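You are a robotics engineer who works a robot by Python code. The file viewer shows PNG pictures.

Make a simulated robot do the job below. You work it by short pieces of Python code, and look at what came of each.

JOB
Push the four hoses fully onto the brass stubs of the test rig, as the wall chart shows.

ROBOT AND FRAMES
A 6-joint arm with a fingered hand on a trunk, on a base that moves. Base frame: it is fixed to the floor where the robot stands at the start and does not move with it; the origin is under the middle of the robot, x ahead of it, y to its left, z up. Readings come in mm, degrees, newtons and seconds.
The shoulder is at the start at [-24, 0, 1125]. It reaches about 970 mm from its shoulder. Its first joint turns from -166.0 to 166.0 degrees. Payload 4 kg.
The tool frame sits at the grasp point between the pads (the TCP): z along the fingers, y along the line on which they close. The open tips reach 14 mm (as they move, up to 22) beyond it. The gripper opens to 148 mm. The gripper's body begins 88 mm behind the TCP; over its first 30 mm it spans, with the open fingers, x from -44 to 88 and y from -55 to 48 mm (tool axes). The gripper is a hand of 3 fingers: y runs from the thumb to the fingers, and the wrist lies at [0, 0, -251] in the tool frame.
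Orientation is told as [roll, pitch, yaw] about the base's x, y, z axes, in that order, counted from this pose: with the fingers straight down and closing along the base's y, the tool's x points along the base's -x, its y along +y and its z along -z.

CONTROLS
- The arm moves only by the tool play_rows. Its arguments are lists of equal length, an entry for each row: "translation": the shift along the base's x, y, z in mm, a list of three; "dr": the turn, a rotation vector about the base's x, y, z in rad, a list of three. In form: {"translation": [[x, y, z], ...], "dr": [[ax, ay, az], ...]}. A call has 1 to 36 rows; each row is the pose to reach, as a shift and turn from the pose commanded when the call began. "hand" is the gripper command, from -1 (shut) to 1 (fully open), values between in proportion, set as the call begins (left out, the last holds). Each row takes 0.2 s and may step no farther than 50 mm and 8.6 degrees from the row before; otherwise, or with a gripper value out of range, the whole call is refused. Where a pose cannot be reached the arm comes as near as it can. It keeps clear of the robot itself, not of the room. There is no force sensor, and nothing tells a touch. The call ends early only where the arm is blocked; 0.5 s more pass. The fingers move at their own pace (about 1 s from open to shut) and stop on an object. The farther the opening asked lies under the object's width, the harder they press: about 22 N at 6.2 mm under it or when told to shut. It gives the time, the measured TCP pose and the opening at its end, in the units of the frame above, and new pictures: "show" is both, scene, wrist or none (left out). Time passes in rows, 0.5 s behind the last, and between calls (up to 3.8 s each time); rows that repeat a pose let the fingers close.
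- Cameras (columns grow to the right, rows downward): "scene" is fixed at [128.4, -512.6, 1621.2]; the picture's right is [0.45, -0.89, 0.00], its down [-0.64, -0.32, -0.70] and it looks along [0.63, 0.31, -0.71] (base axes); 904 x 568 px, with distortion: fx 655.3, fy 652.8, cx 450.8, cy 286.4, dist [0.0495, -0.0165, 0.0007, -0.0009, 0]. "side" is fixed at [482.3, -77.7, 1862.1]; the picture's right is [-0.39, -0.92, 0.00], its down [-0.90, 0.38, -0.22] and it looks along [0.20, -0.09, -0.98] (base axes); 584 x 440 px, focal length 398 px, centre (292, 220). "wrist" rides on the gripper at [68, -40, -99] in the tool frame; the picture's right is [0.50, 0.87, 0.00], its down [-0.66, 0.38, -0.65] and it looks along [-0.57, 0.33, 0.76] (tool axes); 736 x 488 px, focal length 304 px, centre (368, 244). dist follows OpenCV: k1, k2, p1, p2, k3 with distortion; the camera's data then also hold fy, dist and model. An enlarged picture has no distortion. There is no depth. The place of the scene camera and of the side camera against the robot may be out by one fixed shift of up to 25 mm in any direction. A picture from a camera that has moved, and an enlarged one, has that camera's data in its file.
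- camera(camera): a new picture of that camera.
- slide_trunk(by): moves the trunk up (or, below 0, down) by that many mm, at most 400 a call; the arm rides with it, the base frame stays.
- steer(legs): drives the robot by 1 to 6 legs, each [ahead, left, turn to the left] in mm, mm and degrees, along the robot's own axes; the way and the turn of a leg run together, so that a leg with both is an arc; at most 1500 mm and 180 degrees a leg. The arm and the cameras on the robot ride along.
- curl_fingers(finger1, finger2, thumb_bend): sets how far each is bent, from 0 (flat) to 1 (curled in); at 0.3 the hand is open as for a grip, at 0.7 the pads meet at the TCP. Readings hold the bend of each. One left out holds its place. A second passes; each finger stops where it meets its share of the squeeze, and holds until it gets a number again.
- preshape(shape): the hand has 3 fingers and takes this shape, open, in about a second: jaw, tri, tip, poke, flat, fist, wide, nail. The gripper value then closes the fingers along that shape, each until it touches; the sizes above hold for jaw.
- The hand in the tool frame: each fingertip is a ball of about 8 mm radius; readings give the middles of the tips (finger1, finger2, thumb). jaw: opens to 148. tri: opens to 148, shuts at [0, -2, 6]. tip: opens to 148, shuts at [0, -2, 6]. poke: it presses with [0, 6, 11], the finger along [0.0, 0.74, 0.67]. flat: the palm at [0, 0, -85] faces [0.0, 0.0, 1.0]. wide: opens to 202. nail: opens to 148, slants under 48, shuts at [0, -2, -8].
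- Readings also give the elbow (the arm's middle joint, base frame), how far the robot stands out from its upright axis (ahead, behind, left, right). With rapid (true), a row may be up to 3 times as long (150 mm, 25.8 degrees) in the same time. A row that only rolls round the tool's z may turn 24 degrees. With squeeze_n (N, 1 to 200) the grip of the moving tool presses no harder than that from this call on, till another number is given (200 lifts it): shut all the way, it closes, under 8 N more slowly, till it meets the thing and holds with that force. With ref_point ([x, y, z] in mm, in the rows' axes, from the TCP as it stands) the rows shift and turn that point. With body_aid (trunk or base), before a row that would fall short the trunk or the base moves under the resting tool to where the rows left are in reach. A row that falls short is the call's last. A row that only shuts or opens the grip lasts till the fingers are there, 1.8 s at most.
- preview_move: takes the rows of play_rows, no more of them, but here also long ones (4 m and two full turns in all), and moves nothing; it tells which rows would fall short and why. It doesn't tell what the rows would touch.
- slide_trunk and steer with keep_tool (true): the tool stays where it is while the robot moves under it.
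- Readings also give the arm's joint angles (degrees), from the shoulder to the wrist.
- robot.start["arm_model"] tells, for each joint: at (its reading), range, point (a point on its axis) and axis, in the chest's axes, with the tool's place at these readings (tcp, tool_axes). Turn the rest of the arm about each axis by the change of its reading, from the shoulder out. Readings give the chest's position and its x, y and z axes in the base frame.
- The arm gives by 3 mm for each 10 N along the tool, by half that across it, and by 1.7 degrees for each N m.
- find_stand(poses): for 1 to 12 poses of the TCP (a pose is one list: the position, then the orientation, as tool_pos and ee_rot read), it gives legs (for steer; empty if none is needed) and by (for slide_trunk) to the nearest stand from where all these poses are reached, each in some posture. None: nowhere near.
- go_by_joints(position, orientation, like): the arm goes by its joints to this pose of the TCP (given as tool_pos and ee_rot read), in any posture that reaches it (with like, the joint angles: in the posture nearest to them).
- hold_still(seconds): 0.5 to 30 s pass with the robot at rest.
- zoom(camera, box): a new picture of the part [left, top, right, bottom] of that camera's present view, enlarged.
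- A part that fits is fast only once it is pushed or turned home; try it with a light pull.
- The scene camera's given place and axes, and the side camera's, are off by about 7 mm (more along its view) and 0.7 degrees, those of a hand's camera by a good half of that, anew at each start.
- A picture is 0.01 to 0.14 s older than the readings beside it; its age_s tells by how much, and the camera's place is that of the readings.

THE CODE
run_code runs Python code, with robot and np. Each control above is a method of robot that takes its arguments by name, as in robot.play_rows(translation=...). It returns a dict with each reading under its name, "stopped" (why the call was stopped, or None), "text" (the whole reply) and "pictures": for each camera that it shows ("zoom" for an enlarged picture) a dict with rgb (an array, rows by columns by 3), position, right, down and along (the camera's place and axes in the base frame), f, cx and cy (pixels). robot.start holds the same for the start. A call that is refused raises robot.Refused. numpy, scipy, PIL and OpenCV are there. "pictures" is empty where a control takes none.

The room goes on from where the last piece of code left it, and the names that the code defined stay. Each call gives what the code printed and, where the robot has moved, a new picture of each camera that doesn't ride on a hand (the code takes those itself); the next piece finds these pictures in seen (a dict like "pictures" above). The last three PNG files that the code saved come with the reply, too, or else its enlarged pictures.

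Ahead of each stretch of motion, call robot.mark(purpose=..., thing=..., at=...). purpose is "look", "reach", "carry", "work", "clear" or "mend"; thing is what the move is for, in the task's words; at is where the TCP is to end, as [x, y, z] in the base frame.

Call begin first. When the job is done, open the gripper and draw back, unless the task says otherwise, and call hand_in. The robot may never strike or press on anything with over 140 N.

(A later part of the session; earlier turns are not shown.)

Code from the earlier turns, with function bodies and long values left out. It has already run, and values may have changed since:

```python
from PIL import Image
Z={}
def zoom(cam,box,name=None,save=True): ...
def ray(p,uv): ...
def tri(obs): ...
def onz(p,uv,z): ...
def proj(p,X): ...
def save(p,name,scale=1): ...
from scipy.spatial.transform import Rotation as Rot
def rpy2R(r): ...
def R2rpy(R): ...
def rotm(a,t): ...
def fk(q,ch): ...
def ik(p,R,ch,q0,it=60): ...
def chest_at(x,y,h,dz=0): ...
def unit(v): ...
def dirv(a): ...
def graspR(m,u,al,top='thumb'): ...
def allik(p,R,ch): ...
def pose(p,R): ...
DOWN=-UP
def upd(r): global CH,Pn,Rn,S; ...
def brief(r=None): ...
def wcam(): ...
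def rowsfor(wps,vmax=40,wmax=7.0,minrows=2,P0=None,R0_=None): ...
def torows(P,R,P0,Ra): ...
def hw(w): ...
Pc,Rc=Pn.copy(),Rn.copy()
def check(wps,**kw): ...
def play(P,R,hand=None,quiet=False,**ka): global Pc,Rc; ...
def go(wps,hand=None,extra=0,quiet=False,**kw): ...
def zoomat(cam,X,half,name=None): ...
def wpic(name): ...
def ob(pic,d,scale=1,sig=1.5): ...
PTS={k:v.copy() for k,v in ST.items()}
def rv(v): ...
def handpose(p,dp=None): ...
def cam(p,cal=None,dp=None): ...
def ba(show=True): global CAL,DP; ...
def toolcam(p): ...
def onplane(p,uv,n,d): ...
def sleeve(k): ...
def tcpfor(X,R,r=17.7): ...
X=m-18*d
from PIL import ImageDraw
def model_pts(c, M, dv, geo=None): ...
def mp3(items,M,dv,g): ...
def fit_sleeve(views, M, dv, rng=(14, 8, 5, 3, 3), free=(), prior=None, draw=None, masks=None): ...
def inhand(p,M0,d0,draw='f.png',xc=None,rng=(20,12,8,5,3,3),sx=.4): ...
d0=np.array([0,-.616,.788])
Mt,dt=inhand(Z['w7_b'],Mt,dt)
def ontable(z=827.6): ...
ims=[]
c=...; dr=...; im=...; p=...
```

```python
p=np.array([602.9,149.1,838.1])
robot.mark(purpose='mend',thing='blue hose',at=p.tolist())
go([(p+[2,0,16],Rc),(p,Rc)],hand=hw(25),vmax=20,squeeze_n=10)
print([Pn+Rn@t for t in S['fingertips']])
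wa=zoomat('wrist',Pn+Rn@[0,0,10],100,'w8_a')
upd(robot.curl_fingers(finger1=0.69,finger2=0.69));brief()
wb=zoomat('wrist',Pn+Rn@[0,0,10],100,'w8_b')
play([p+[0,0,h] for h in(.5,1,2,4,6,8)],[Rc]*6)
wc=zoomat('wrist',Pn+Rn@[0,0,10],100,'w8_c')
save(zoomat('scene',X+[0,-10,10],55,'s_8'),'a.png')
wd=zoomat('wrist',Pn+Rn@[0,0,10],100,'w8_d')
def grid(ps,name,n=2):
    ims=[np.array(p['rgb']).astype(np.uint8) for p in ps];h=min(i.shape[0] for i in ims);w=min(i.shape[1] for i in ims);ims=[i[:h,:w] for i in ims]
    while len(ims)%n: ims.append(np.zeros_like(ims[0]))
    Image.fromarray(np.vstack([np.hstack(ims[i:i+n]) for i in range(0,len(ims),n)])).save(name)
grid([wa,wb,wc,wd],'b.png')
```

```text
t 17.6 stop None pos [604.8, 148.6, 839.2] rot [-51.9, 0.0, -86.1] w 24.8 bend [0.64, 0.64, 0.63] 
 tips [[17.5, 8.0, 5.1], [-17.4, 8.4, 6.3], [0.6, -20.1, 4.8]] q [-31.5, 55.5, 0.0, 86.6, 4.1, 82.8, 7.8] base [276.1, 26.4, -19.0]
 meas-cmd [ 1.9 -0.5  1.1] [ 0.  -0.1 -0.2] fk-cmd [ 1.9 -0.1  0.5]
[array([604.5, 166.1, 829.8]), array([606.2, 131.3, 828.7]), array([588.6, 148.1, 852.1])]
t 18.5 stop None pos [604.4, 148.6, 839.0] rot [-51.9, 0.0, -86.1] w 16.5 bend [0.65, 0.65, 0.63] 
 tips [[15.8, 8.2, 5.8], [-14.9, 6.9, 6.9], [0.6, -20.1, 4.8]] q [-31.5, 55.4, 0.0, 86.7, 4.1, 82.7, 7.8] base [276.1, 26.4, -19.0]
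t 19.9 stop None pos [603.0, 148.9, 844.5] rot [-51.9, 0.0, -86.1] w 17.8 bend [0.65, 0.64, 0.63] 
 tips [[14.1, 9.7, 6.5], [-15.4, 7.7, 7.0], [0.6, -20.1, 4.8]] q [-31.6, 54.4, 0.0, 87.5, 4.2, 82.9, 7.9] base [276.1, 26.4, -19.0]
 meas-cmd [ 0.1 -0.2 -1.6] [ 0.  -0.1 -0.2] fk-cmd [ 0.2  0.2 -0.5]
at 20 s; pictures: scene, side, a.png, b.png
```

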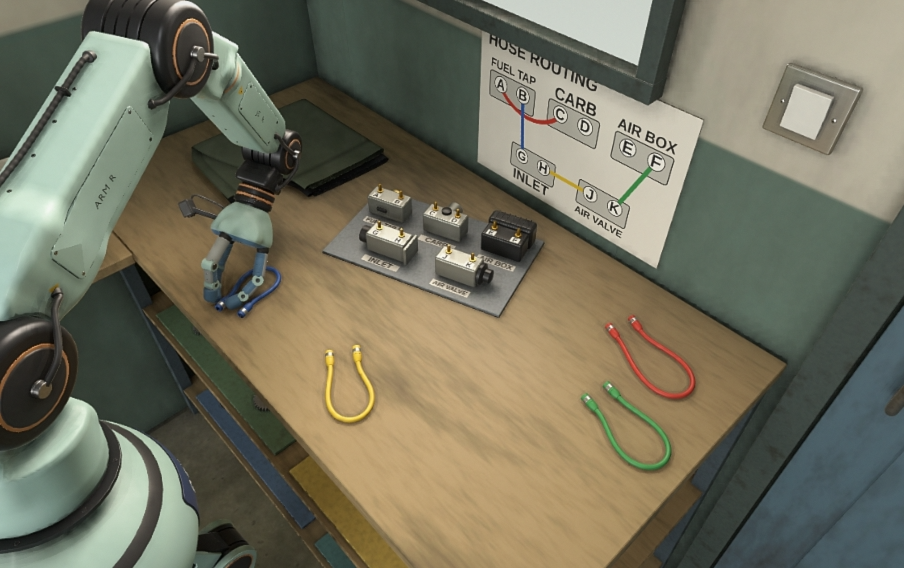

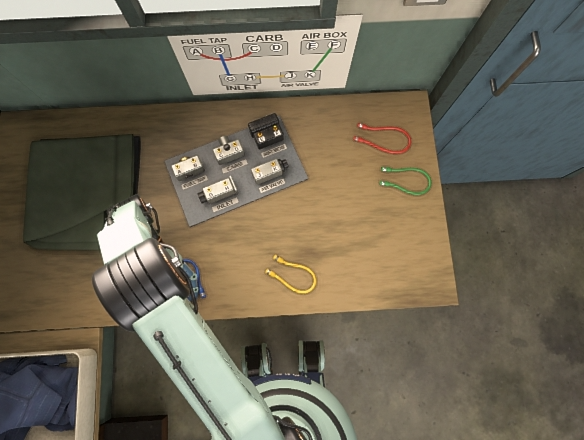

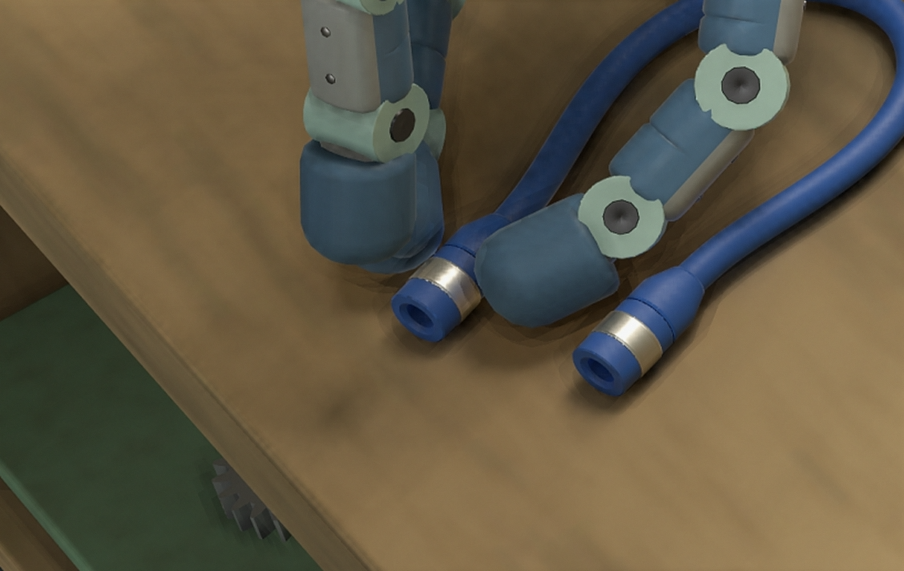

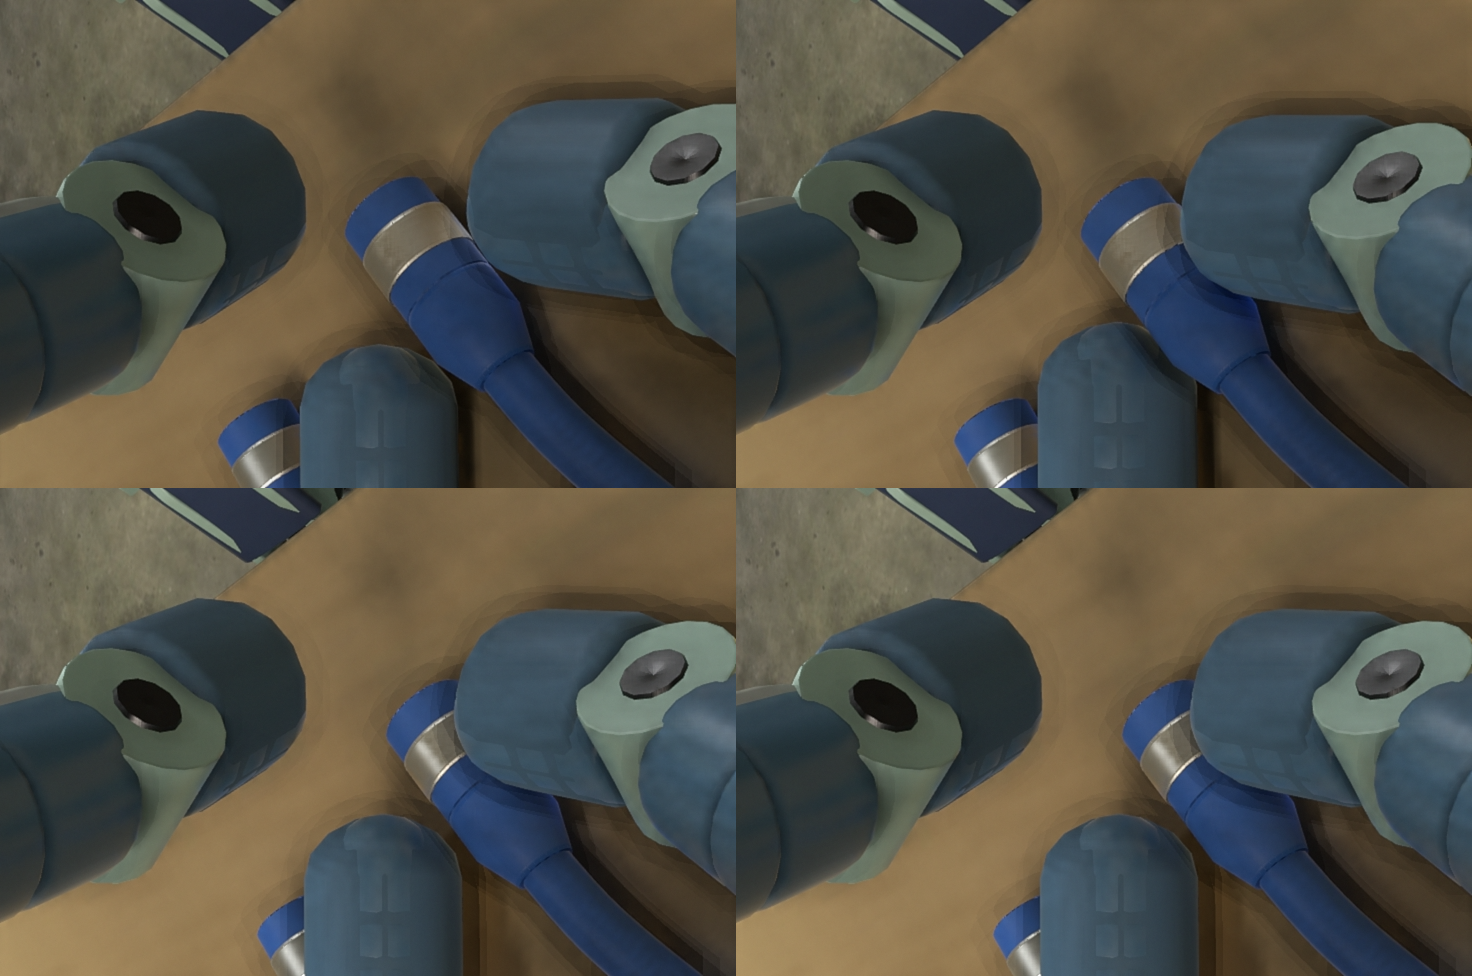

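```python
p=np.array([602.9,149.1,841.0])
go([(p,Rc)],vmax=3,squeeze_n=14)
wa=zoomat('wrist',Pn+Rn@[0,0,10],100,'w9_a')
upd(robot.curl_fingers(finger1=0.70,finger2=0.70));brief()
wb=zoomat('wrist',Pn+Rn@[0,0,10],100,'w9_b')
play([p+[0,0,h] for h in(1,2.5,5,8)],[Rc]*4)
wc=zoomat('wrist',Pn+Rn@[0,0,10],100,'w9_c')
save(zoomat('scene',X+[0,-10,10],55,'s_9'),'a.png')
wd=zoomat('wrist',Pn+Rn@[0,0,10],100,'w9_d')
grid([wa,wb,wc,wd],'b.png')
```

```text
t 20.7 stop None pos [601.9, 149.0, 840.2] rot [-51.9, 0.0, -86.1] w 17.8 bend [0.65, 0.64, 0.63] 
 tips [[14.1, 9.7, 6.5], [-15.4, 7.7, 7.0], [0.6, -20.1, 4.8]] q [-31.5, 54.9, 0.0, 87.4, 4.1, 82.6, 7.8] base [276.1, 26.4, -19.0]
 meas-cmd [-1.  -0.1 -0.8] [ 0.  -0.1 -0.2] fk-cmd [-0.5 -0.8  0.3]
t 21.8 stop None pos [601.9, 149.1, 840.0] rot [-51.9, 0.0, -86.1] w 9.6 bend [0.7, 0.66, 0.63] 
 tips [[8.5, 3.2, 6.0], [-12.7, 4.9, 7.2], [0.6, -20.1, 4.8]] q [-31.5, 54.9, 0.0, 87.4, 4.1, 82.6, 7.8] base [276.1, 26.4, -19.0]
t 23.1 stop None pos [602.2, 150.7, 849.3] rot [-51.9, 0.0, -86.1] w 10.5 bend [0.7, 0.66, 0.63] 
 tips [[6.3, 5.1, 6.3], [-12.7, 5.1, 8.4], [0.6, -20.1, 4.8]] q [-31.7, 54.0, 0.0, 87.8, 4.2, 83.1, 8.0] base [276.1, 26.4, -19.0]
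 meas-cmd [-0.7  1.6  0.3] [ 0.  -0.1 -0.2] fk-cmd [-0.8  0.4 -0.3]
at 23 s; pictures: scene, side, a.png, b.png
```

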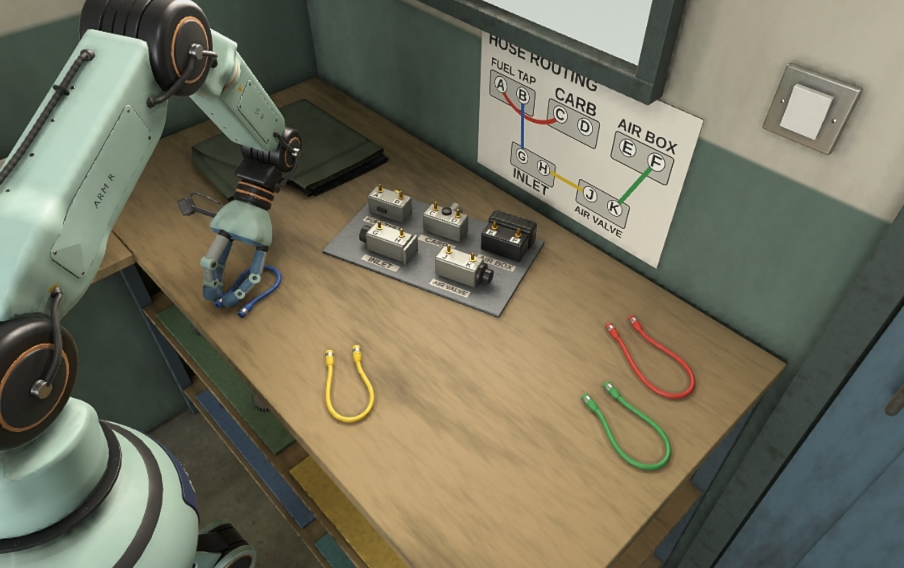

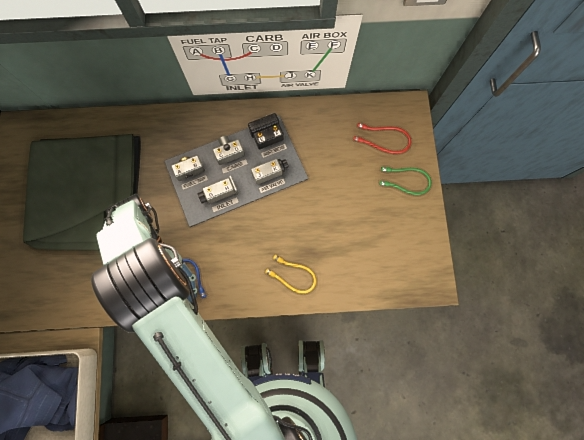

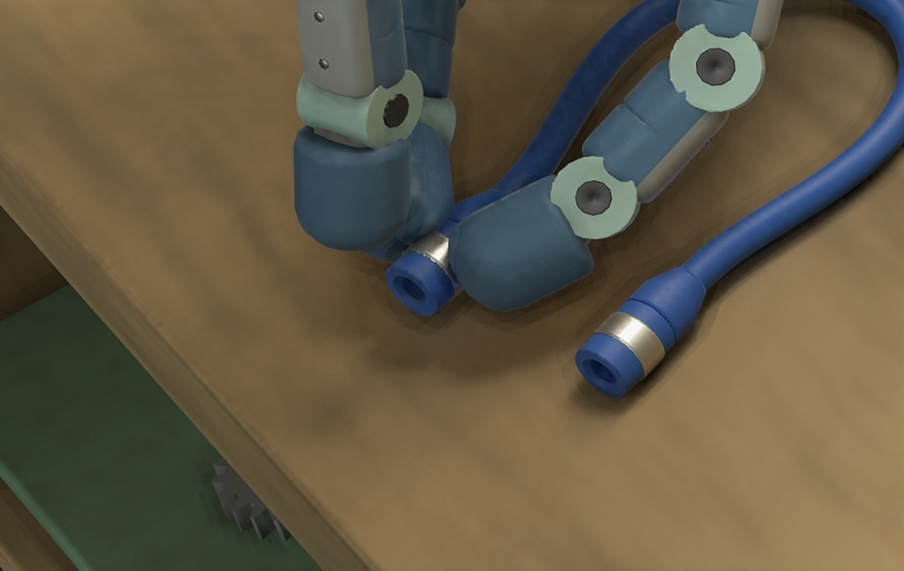

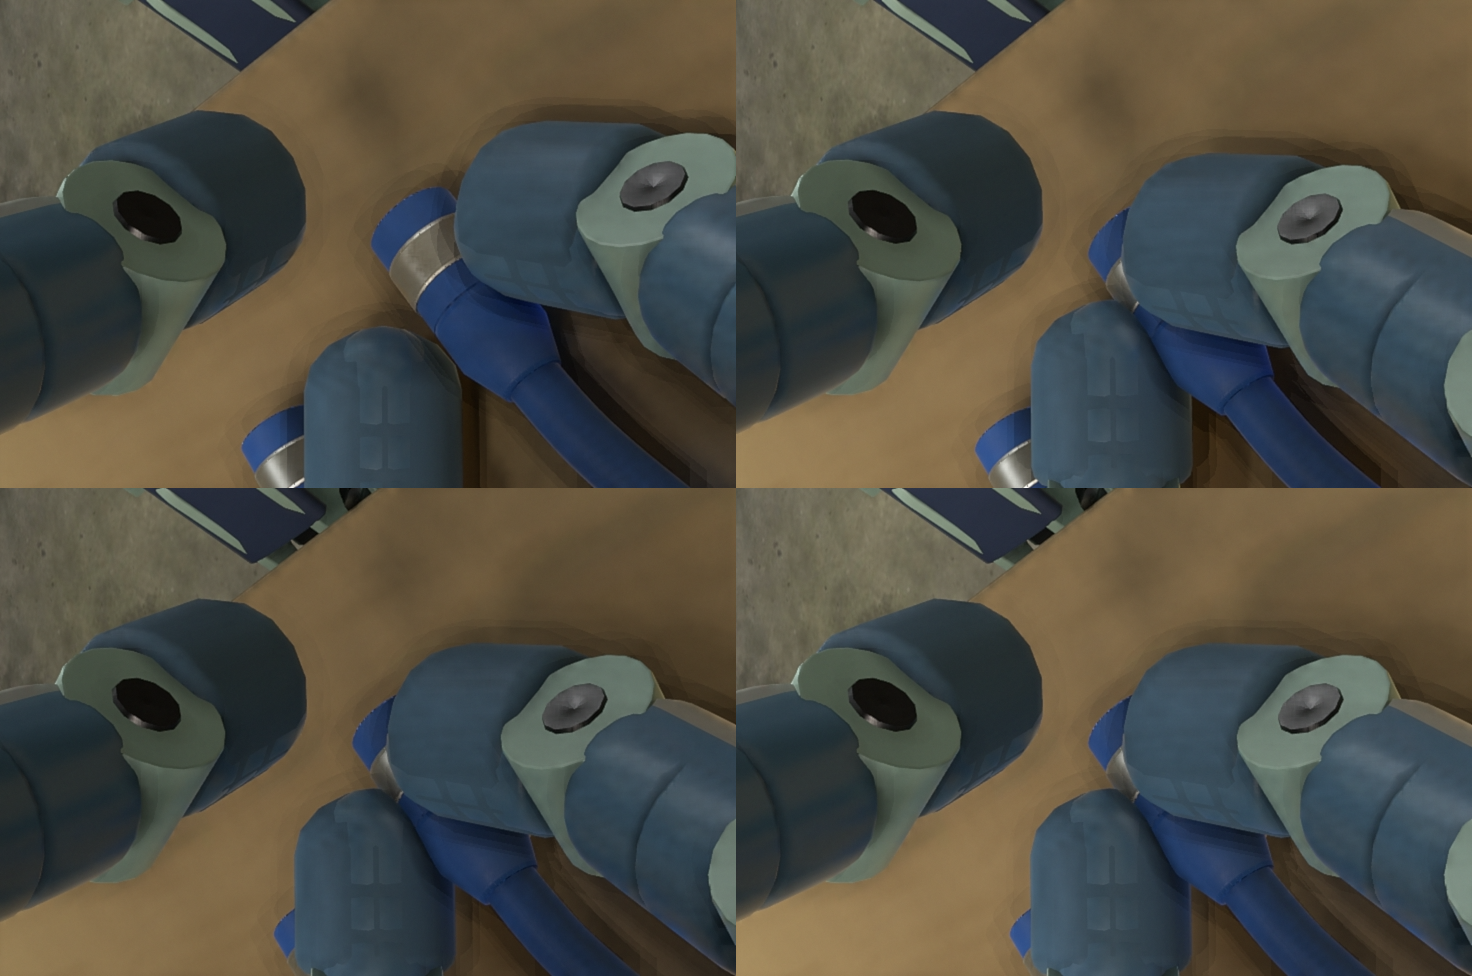

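```python
def tipmask(p,c,world=False,r=9.5,which=(0,1,2)):
    def f(uv):
        m=np.zeros(len(uv),bool)
        for i in which:
            t=p['tips'][i];rad=unit(np.r_[[.866,-.866,0][i],[.5,.5,-1][i],0])
            for s in(0,6,12,18):
                X=t+rad*(1.2+.7*s)+np.array([0,0,1.2-.7*s])
                if world:X=p['P']+p['R']@X
                u=proj(c,X);rr=r*c['f']/((X-c['position'])@c['along']);m|=np.linalg.norm(uv-u,axis=1)<rr
        return m
    return f
p=Z['w9_d'];c=toolcam(p)
d0=np.array([0,-.616,.788])
Mt,dt=fit_sleeve([(p,c)],np.array([-2.6,4.8,7])+[0,4,3]+12*d0,d0,rng=(25,20,12,8,5,3,3),masks=[tipmask(p,c,which=(0,))],prior=lambda M,d:[(M[0]-12*d[0]+2.6)/.3],draw='a.png');print(Mt,dt.round(3).tolist())
pm=(p['tips'][0]+p['tips'][1])/2;sp=(Mt-pm)@dt;print('s',sp,'off',Mt-sp*dt-pm)
q=Z['s_9'];cq=cam(q)
Mw,dw=fit_sleeve([(q,cq),(p,cam(p))],Pn+Rn@Mt,Rn@dt,rng=(25,20,12,8,5,3,3),masks=[tipmask(q,cq,True,which=(1,2)),tipmask(p,c,which=(0,))],draw='b.png');print(Mw,dw.round(3).tolist(),Rn.T@(Mw-Pn),(Rn.T@dw).round(3).tolist())
```

```text
fit inliers 36/42 {}
[-2.7  2.1 19.5] [0.022, -0.616, 0.787]
s 11.458088247855423 off [0.2 4.  3.2]
fit inliers 70/84 {}
[588.2 147.2 835.6] [-1.0, -0.019, 0.022] [-2.6  2.  19.6] [0.049, -0.633, 0.772]
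at 23 s; pictures: a.png, b.png
```

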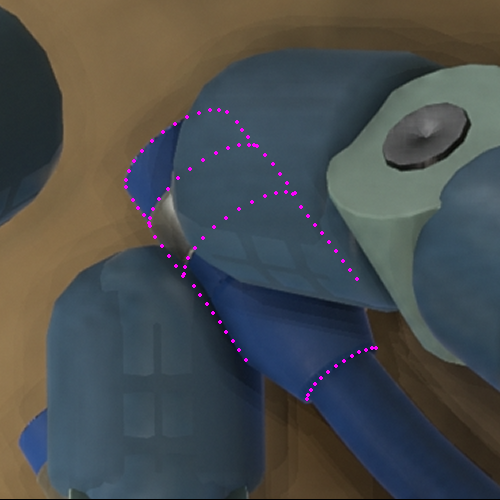

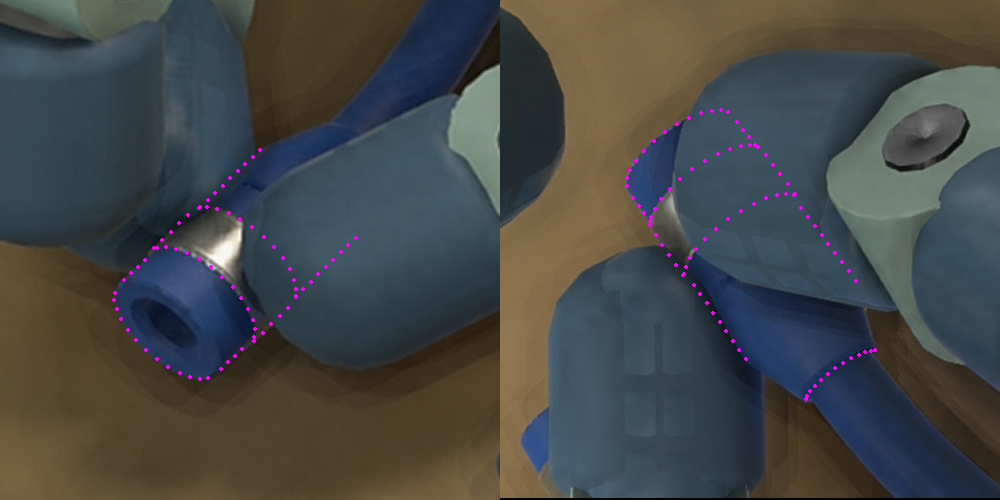

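```python
p=np.array([604.9,147.4,841.2])
go([(p+[-2,1.7,0],Rc)],vmax=5,quiet=True,squeeze_n=200)
upd(robot.curl_fingers(finger1=0.66,finger2=0.655));brief()
p=np.array([606.0,147.2,839.0])
go([(p,Rc)],vmax=3)
wa=zoomat('wrist',Pn+Rn@[0,0,10],100,'w10_a')
upd(robot.curl_fingers(finger1=0.705,finger2=0.705));brief()
wb=zoomat('wrist',Pn+Rn@[0,0,10],100,'w10_b')
save(zoomat('scene',X+[0,-10,10],55,'s_10'),'a.png')
grid([wa,wb],'b.png')
```

```text
t 25.1 stop None pos [602.5, 149.2, 841.4] rot [-51.9, 0.0, -86.1] w 16.4 bend [0.66, 0.65, 0.63] 
 tips [[14.3, 8.1, 6.2], [-14.8, 7.8, 6.5], [0.6, -20.1, 4.8]] q [-31.6, 54.9, 0.0, 87.3, 4.1, 82.6, 7.9] base [276.1, 26.4, -19.0]
t 26.1 stop None pos [605.9, 148.2, 838.7] rot [-51.9, 0.0, -86.1] w 16.3 bend [0.66, 0.65, 0.63] 
 tips [[14.3, 8.1, 6.2], [-14.8, 7.8, 6.5], [0.6, -20.1, 4.8]] q [-31.3, 55.4, 0.0, 86.5, 4.0, 82.9, 7.7] base [276.1, 26.4, -19.0]
 meas-cmd [-0.1  1.  -0.3] [ 0.  -0.1 -0.2] fk-cmd [0.2 0.2 0.3]
t 27.2 stop None pos [606.2, 148.1, 839.2] rot [-51.9, 0.0, -86.1] w 9.5 bend [0.69, 0.65, 0.63] 
 tips [[8.6, 3.0, 6.8], [-13.2, 6.6, 9.7], [0.6, -20.1, 4.8]] q [-31.3, 55.4, 0.0, 86.4, 3.9, 83.0, 7.8] base [276.1, 26.4, -19.0]
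at 27 s; pictures: scene, side, a.png, b.png
```

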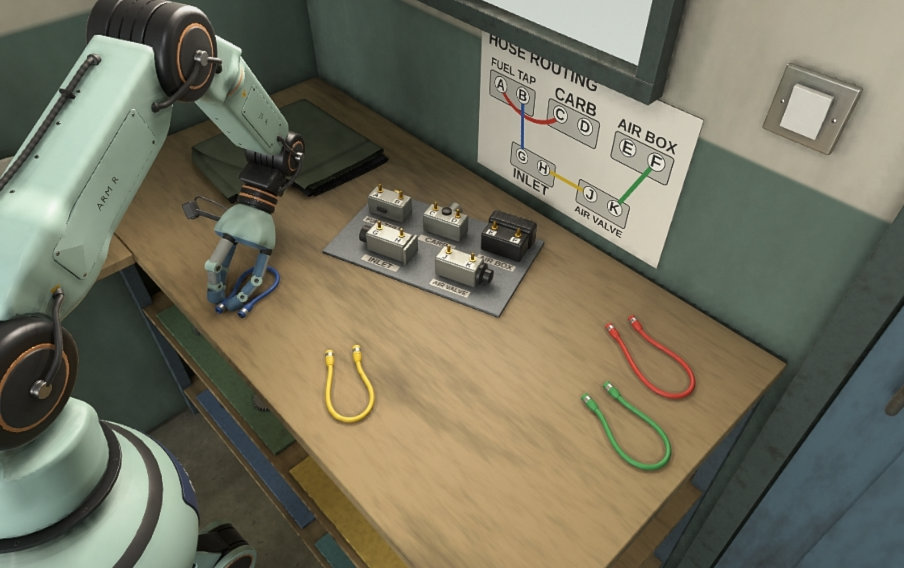

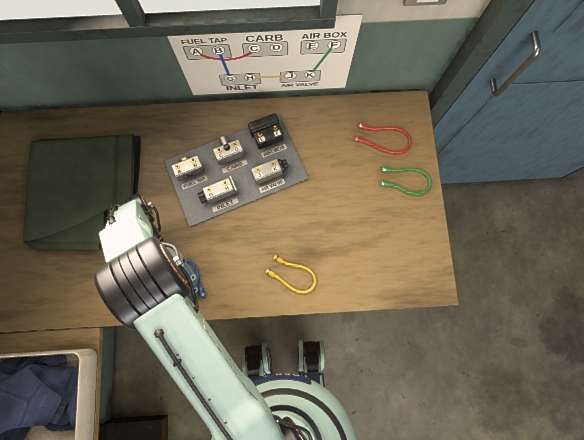

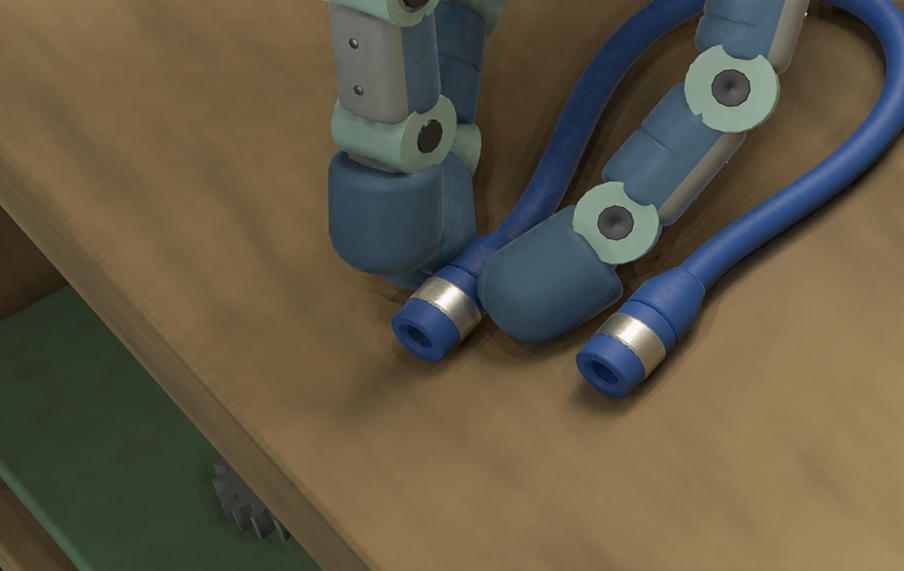

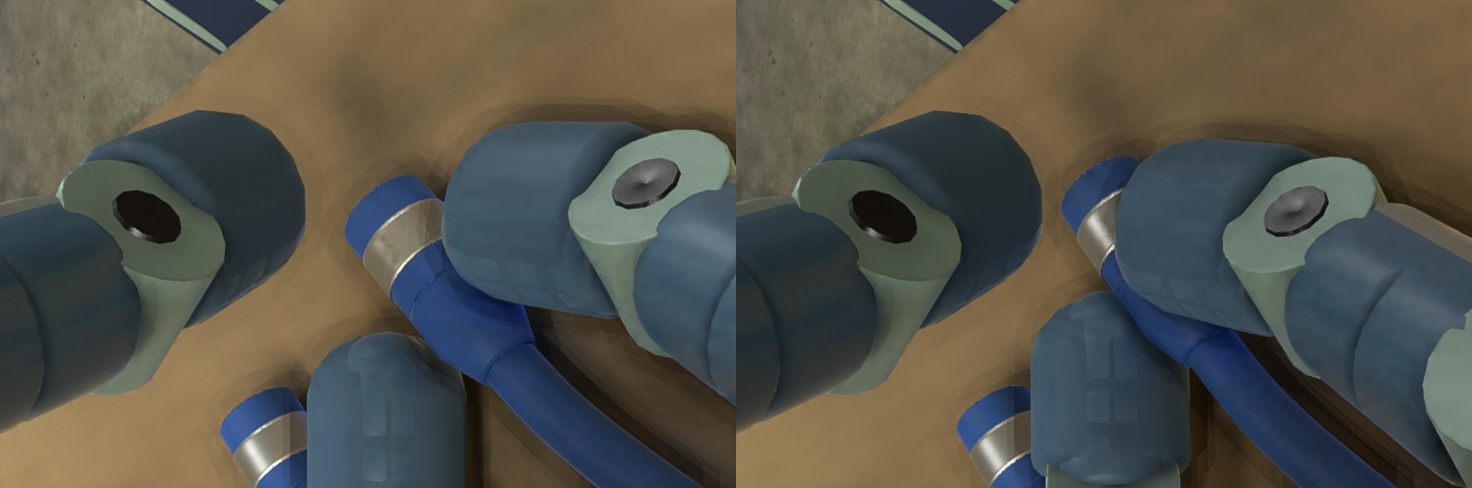

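```python
robot.mark(purpose='carry',thing='blue hose',at=[920,10,900])
play([p+[0,0,h] for h in(1,3,7,13,20,27,32)],[Rc]*7)
wc=zoomat('wrist',Pn+Rn@[0,0,10],100,'w11')
q=zoomat('scene',X+[10,-10,20],60,'s_11');save(q,'a.png')
c=toolcam(wc);cq=cam(q)
Mw,dw=fit_sleeve([(q,cq),(wc,cam(wc))],Pn+Rn@np.array([-2.6,-3,24]),Rn@d0,rng=(30,25,20,12,8,5,3,3),masks=[tipmask(q,cq,True,which=(1,2)),tipmask(wc,c,which=(0,))],draw='b.png');print(Mw,dw.round(3).tolist(),Rn.T@(Mw-Pn),(Rn.T@dw).round(3).tolist())
save(wc,'c.png')
```

```text
t 29.0 stop None pos [604.7, 146.9, 871.4] rot [-51.8, -0.1, -86.0] w 9.4 bend [0.69, 0.64, 0.63] 
 tips [[6.9, 2.1, 6.7], [-13.0, 6.0, 9.9], [0.6, -20.1, 4.8]] q [-31.5, 51.4, 0.0, 88.4, 4.1, 85.0, 8.0] base [276.1, 26.4, -19.0]
 meas-cmd [-1.3 -0.3  0.4] [-0.1 -0.2 -0.1] fk-cmd [-0.7 -0.4  0.3]
fit inliers 74/94 {}
[583.5 145.  857.5] [-1.0, 0.031, 0.004] [-0.4 -2.2 25.3] [0.101, -0.618, 0.779]
at 29 s; pictures: scene, side, a.png, b.png, c.png
```

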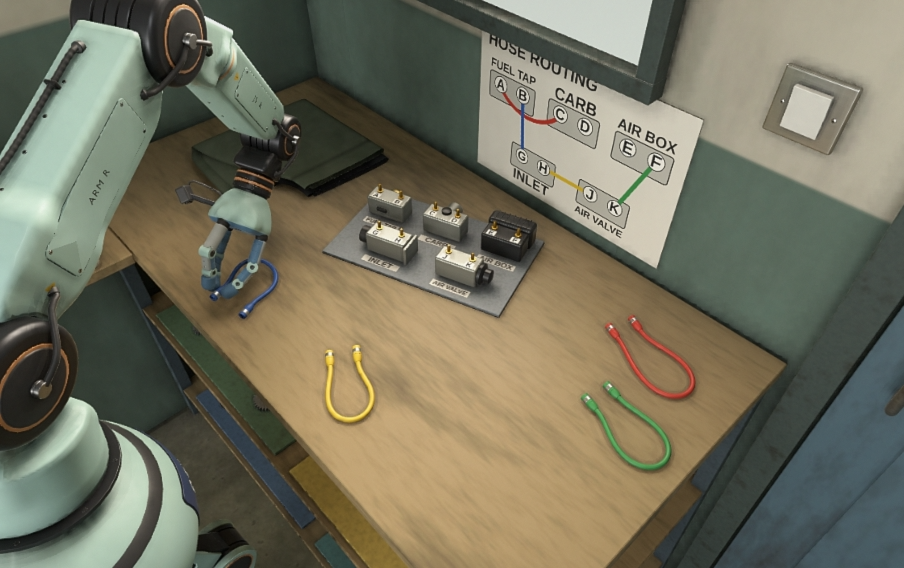

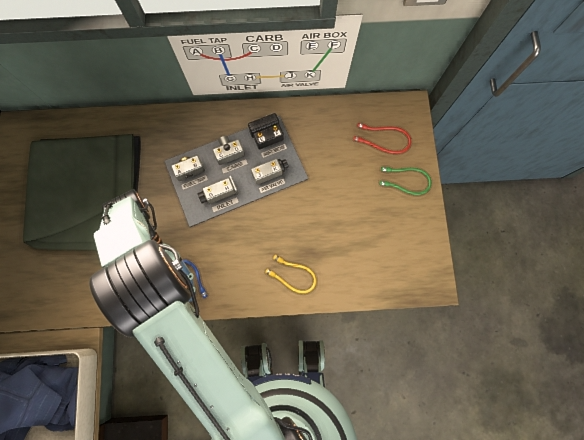

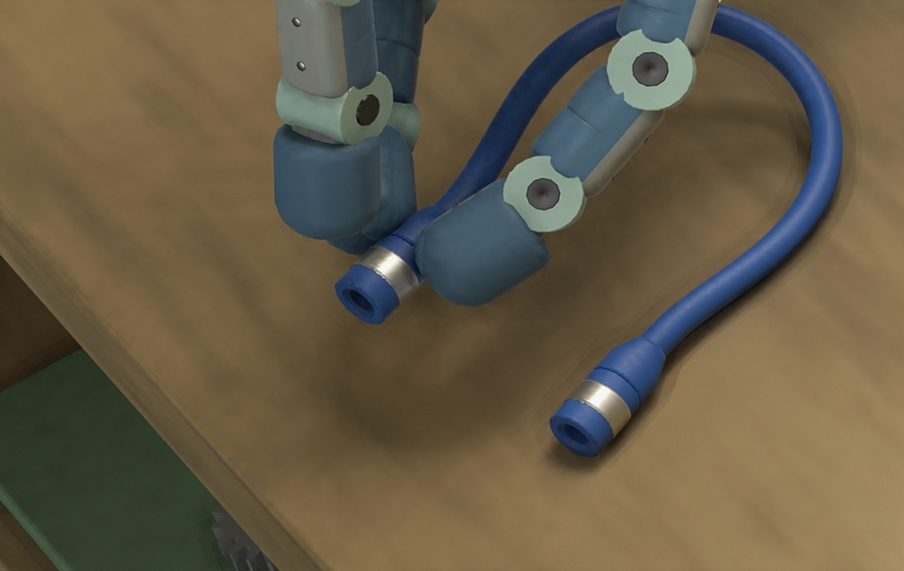

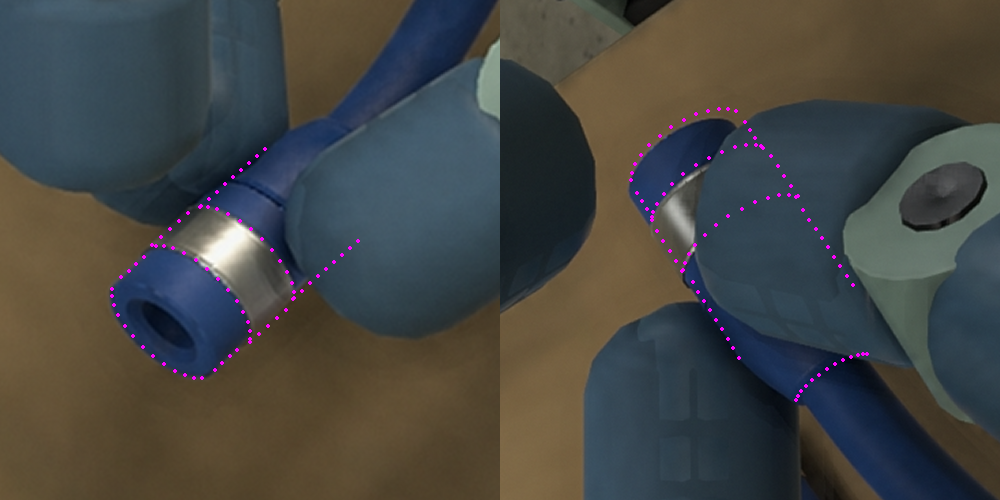

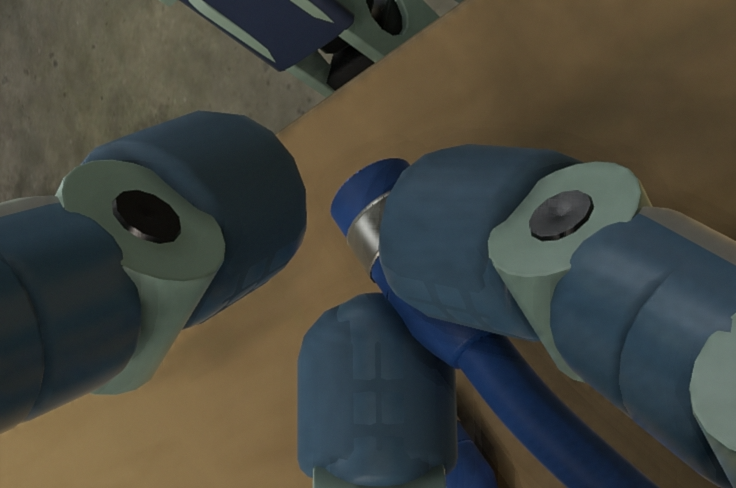

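```python
Mt=np.array([-1,-2,24.5]);dt=unit([.07,-.618,.783])
def Rins(dt,uaz,m=DOWN):
    ut=np.array([0,0,-1.]);ut=unit(ut-(ut@dt)*dt)
    u=dirv(uaz);u=unit(u-(u@m)*m)
    return np.c_[m,u,np.cross(m,u)]@np.c_[dt,ut,np.cross(dt,ut)].T
Ri=Rins(dt,130)
def slerp(Ra,Rb,s): return rv(s*Rot.from_matrix(Rb@Ra.T).as_rotvec())@Ra
pt=PTS['B']+[-5,5,65]-Ri@Mt
wp=[(np.array([630,145,945.]),slerp(Rc,Ri,.15)),(np.array([780,85,1000.]),slerp(Rc,Ri,.65)),(pt,Ri)]
check(wp,vmax=30,wmax=6);print(pt,R2rpy(Ri))
print(robot.preview_move(**torows(*rowsfor(wp,P0=Pc,R0_=Rc,vmax=30,wmax=6),Pc,Rc))['text'])
```

```text
rows 18 min [-32.7  26.2  88.3 -59.6  43.6   9.1   0. ] max [-30.3  49.3  94.9   3.9  84.7  97.6   0.2] end [-30.3  37.4  88.3 -59.6  43.6  97.6   0. ] maxstep [0.4 5.4 1.9 8.1 3.6 9.4 0.2]
[914.3  21.7 967.7] [  38.3   -4.  -134.9]
every row is in reach
fingertips at the last pose, as now bent (base frame): [[924.0, 22.0, 963.0], [913.0, 5.0, 964.0], [905.0, 29.0, 950.0]]
at 29 s; pictures: scene, side
```

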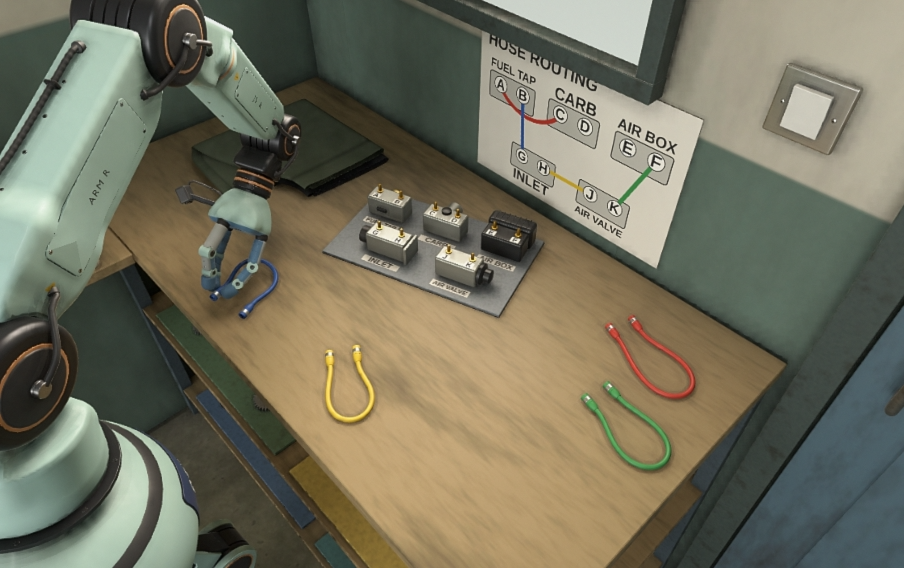

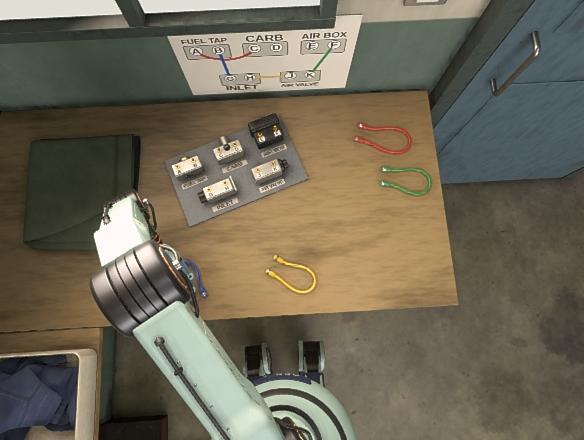

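```python
robot.mark(purpose='carry',thing='blue hose',at=(pt+[5,-5,-79]).tolist())
go(wp,vmax=30,wmax=6)
w=wpic('w12f');save(w,'w.png',1.5)
wc=zoomat('wrist',Pn+Rn@[0,0,10],100,'w12')
q=zoomat('scene',PTS['B']+[-10,-10,70],100,'s_12');save(q,'a.png')
save(wc,'c.png')
```

```text
t 33.3 stop None pos [914.7, 22.1, 965.1] rot [38.3, -3.9, -134.8] w 10.5 bend [0.69, 0.7, 0.63] 
 tips [[9.3, 4.1, 5.5], [-4.9, 3.9, 6.9], [0.6, -20.1, 4.8]] q [-30.2, 37.6, 0.0, 88.3, -59.9, 43.4, 97.9] base [276.1, 26.4, -19.0]
 meas-cmd [ 0.4  0.4 -2.6] [ 0.1 -0.1  0.1] fk-cmd [ 0.5 -0.6 -1.7]
at 33 s; pictures: scene, side, w.png, a.png, c.png
```

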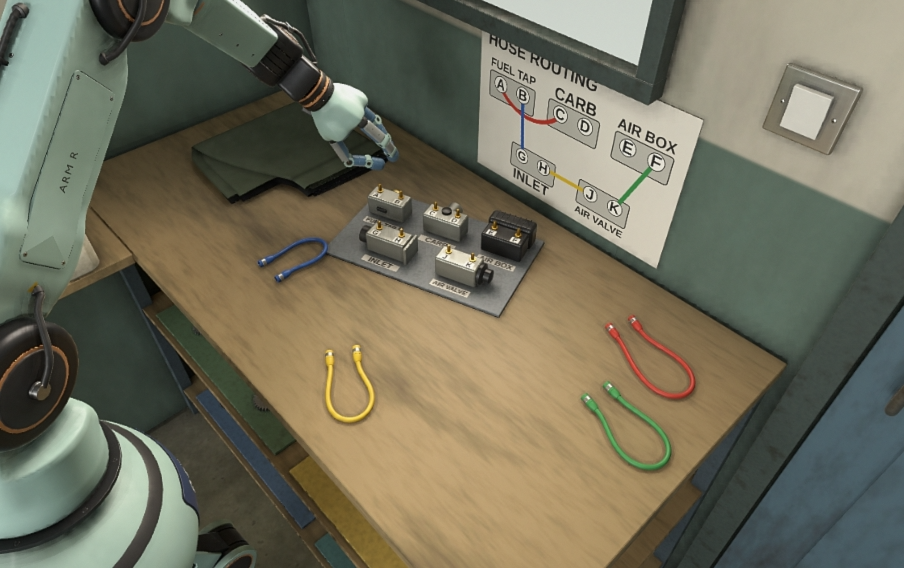

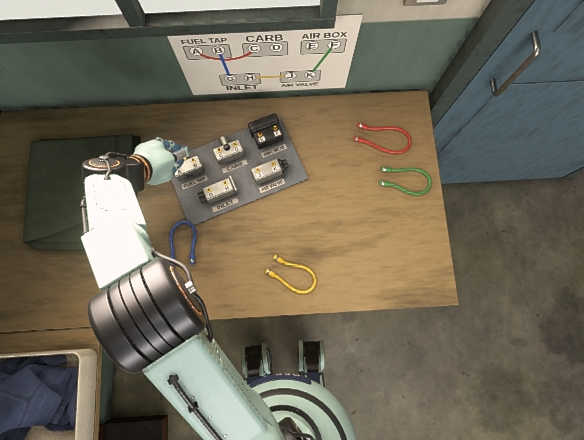

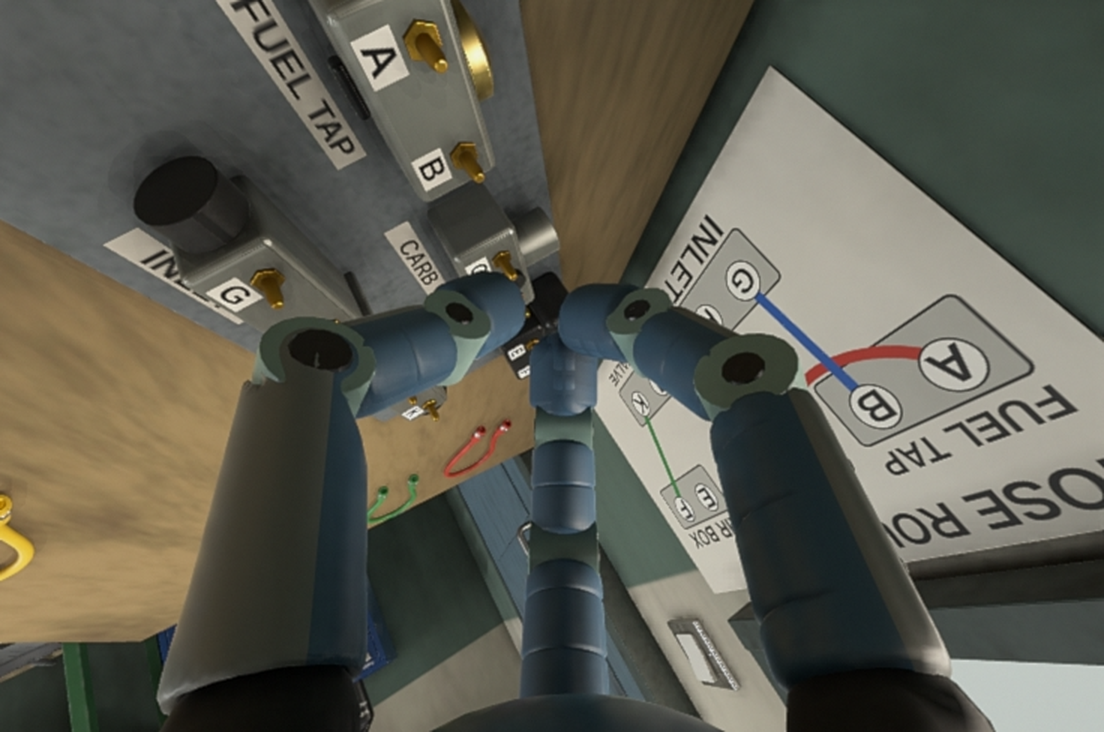

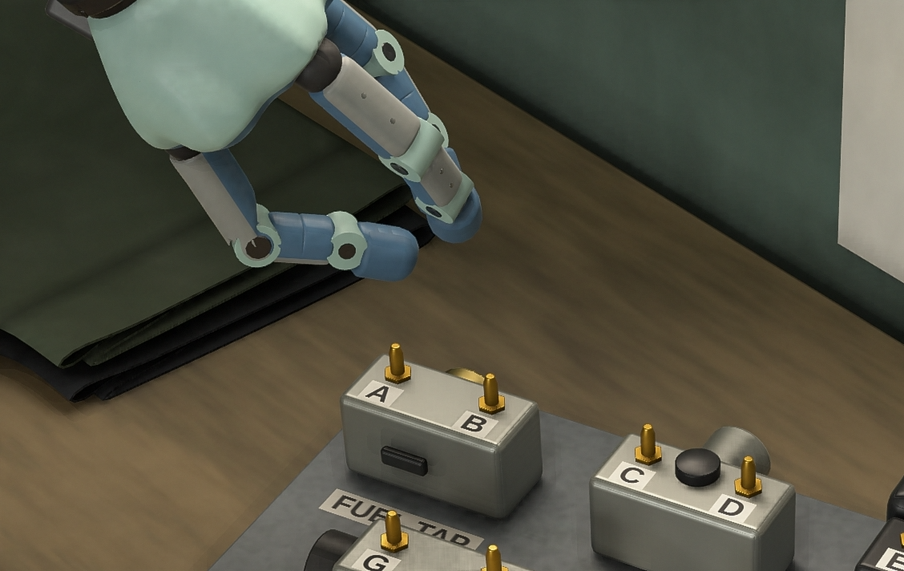

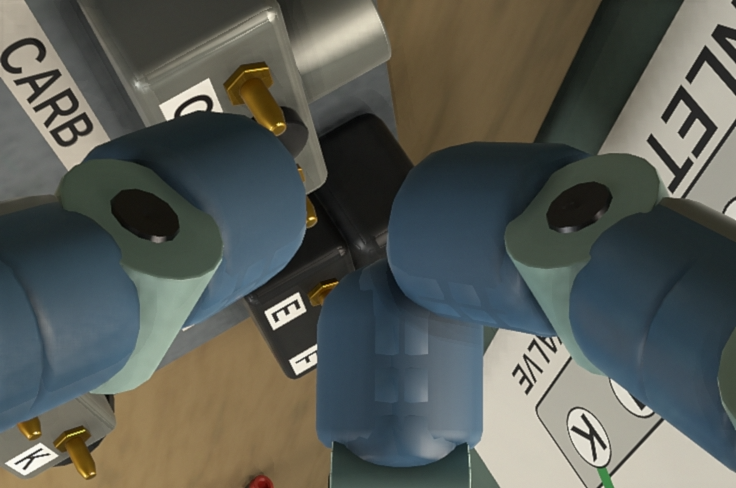

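```python
a=zoomat('wrist',(PTS['A']+PTS['B'])/2,80,'w12_AB');b=zoomat('wrist',PTS['G'],62,'w12_G')
print(proj(cam(a),PTS['A']),proj(cam(a),PTS['B']),proj(cam(b),PTS['G']),proj(cam(wc),PTS['C']),proj(cam(wc),PTS['K']))
grid([a,b],'a.png')
save(zoomat('scene',[710,95,827],75,'s_13'),'b.png')
save(zoomat('side',[710,95,827],49,'d_13'),'c.png',1.5)
```

```text
[327.4  78.2] [445.2 409.1] [397.5 264.4] [280.5 135.5] [ 93.6 481.1]
at 33 s; pictures: a.png, b.png, c.png
```

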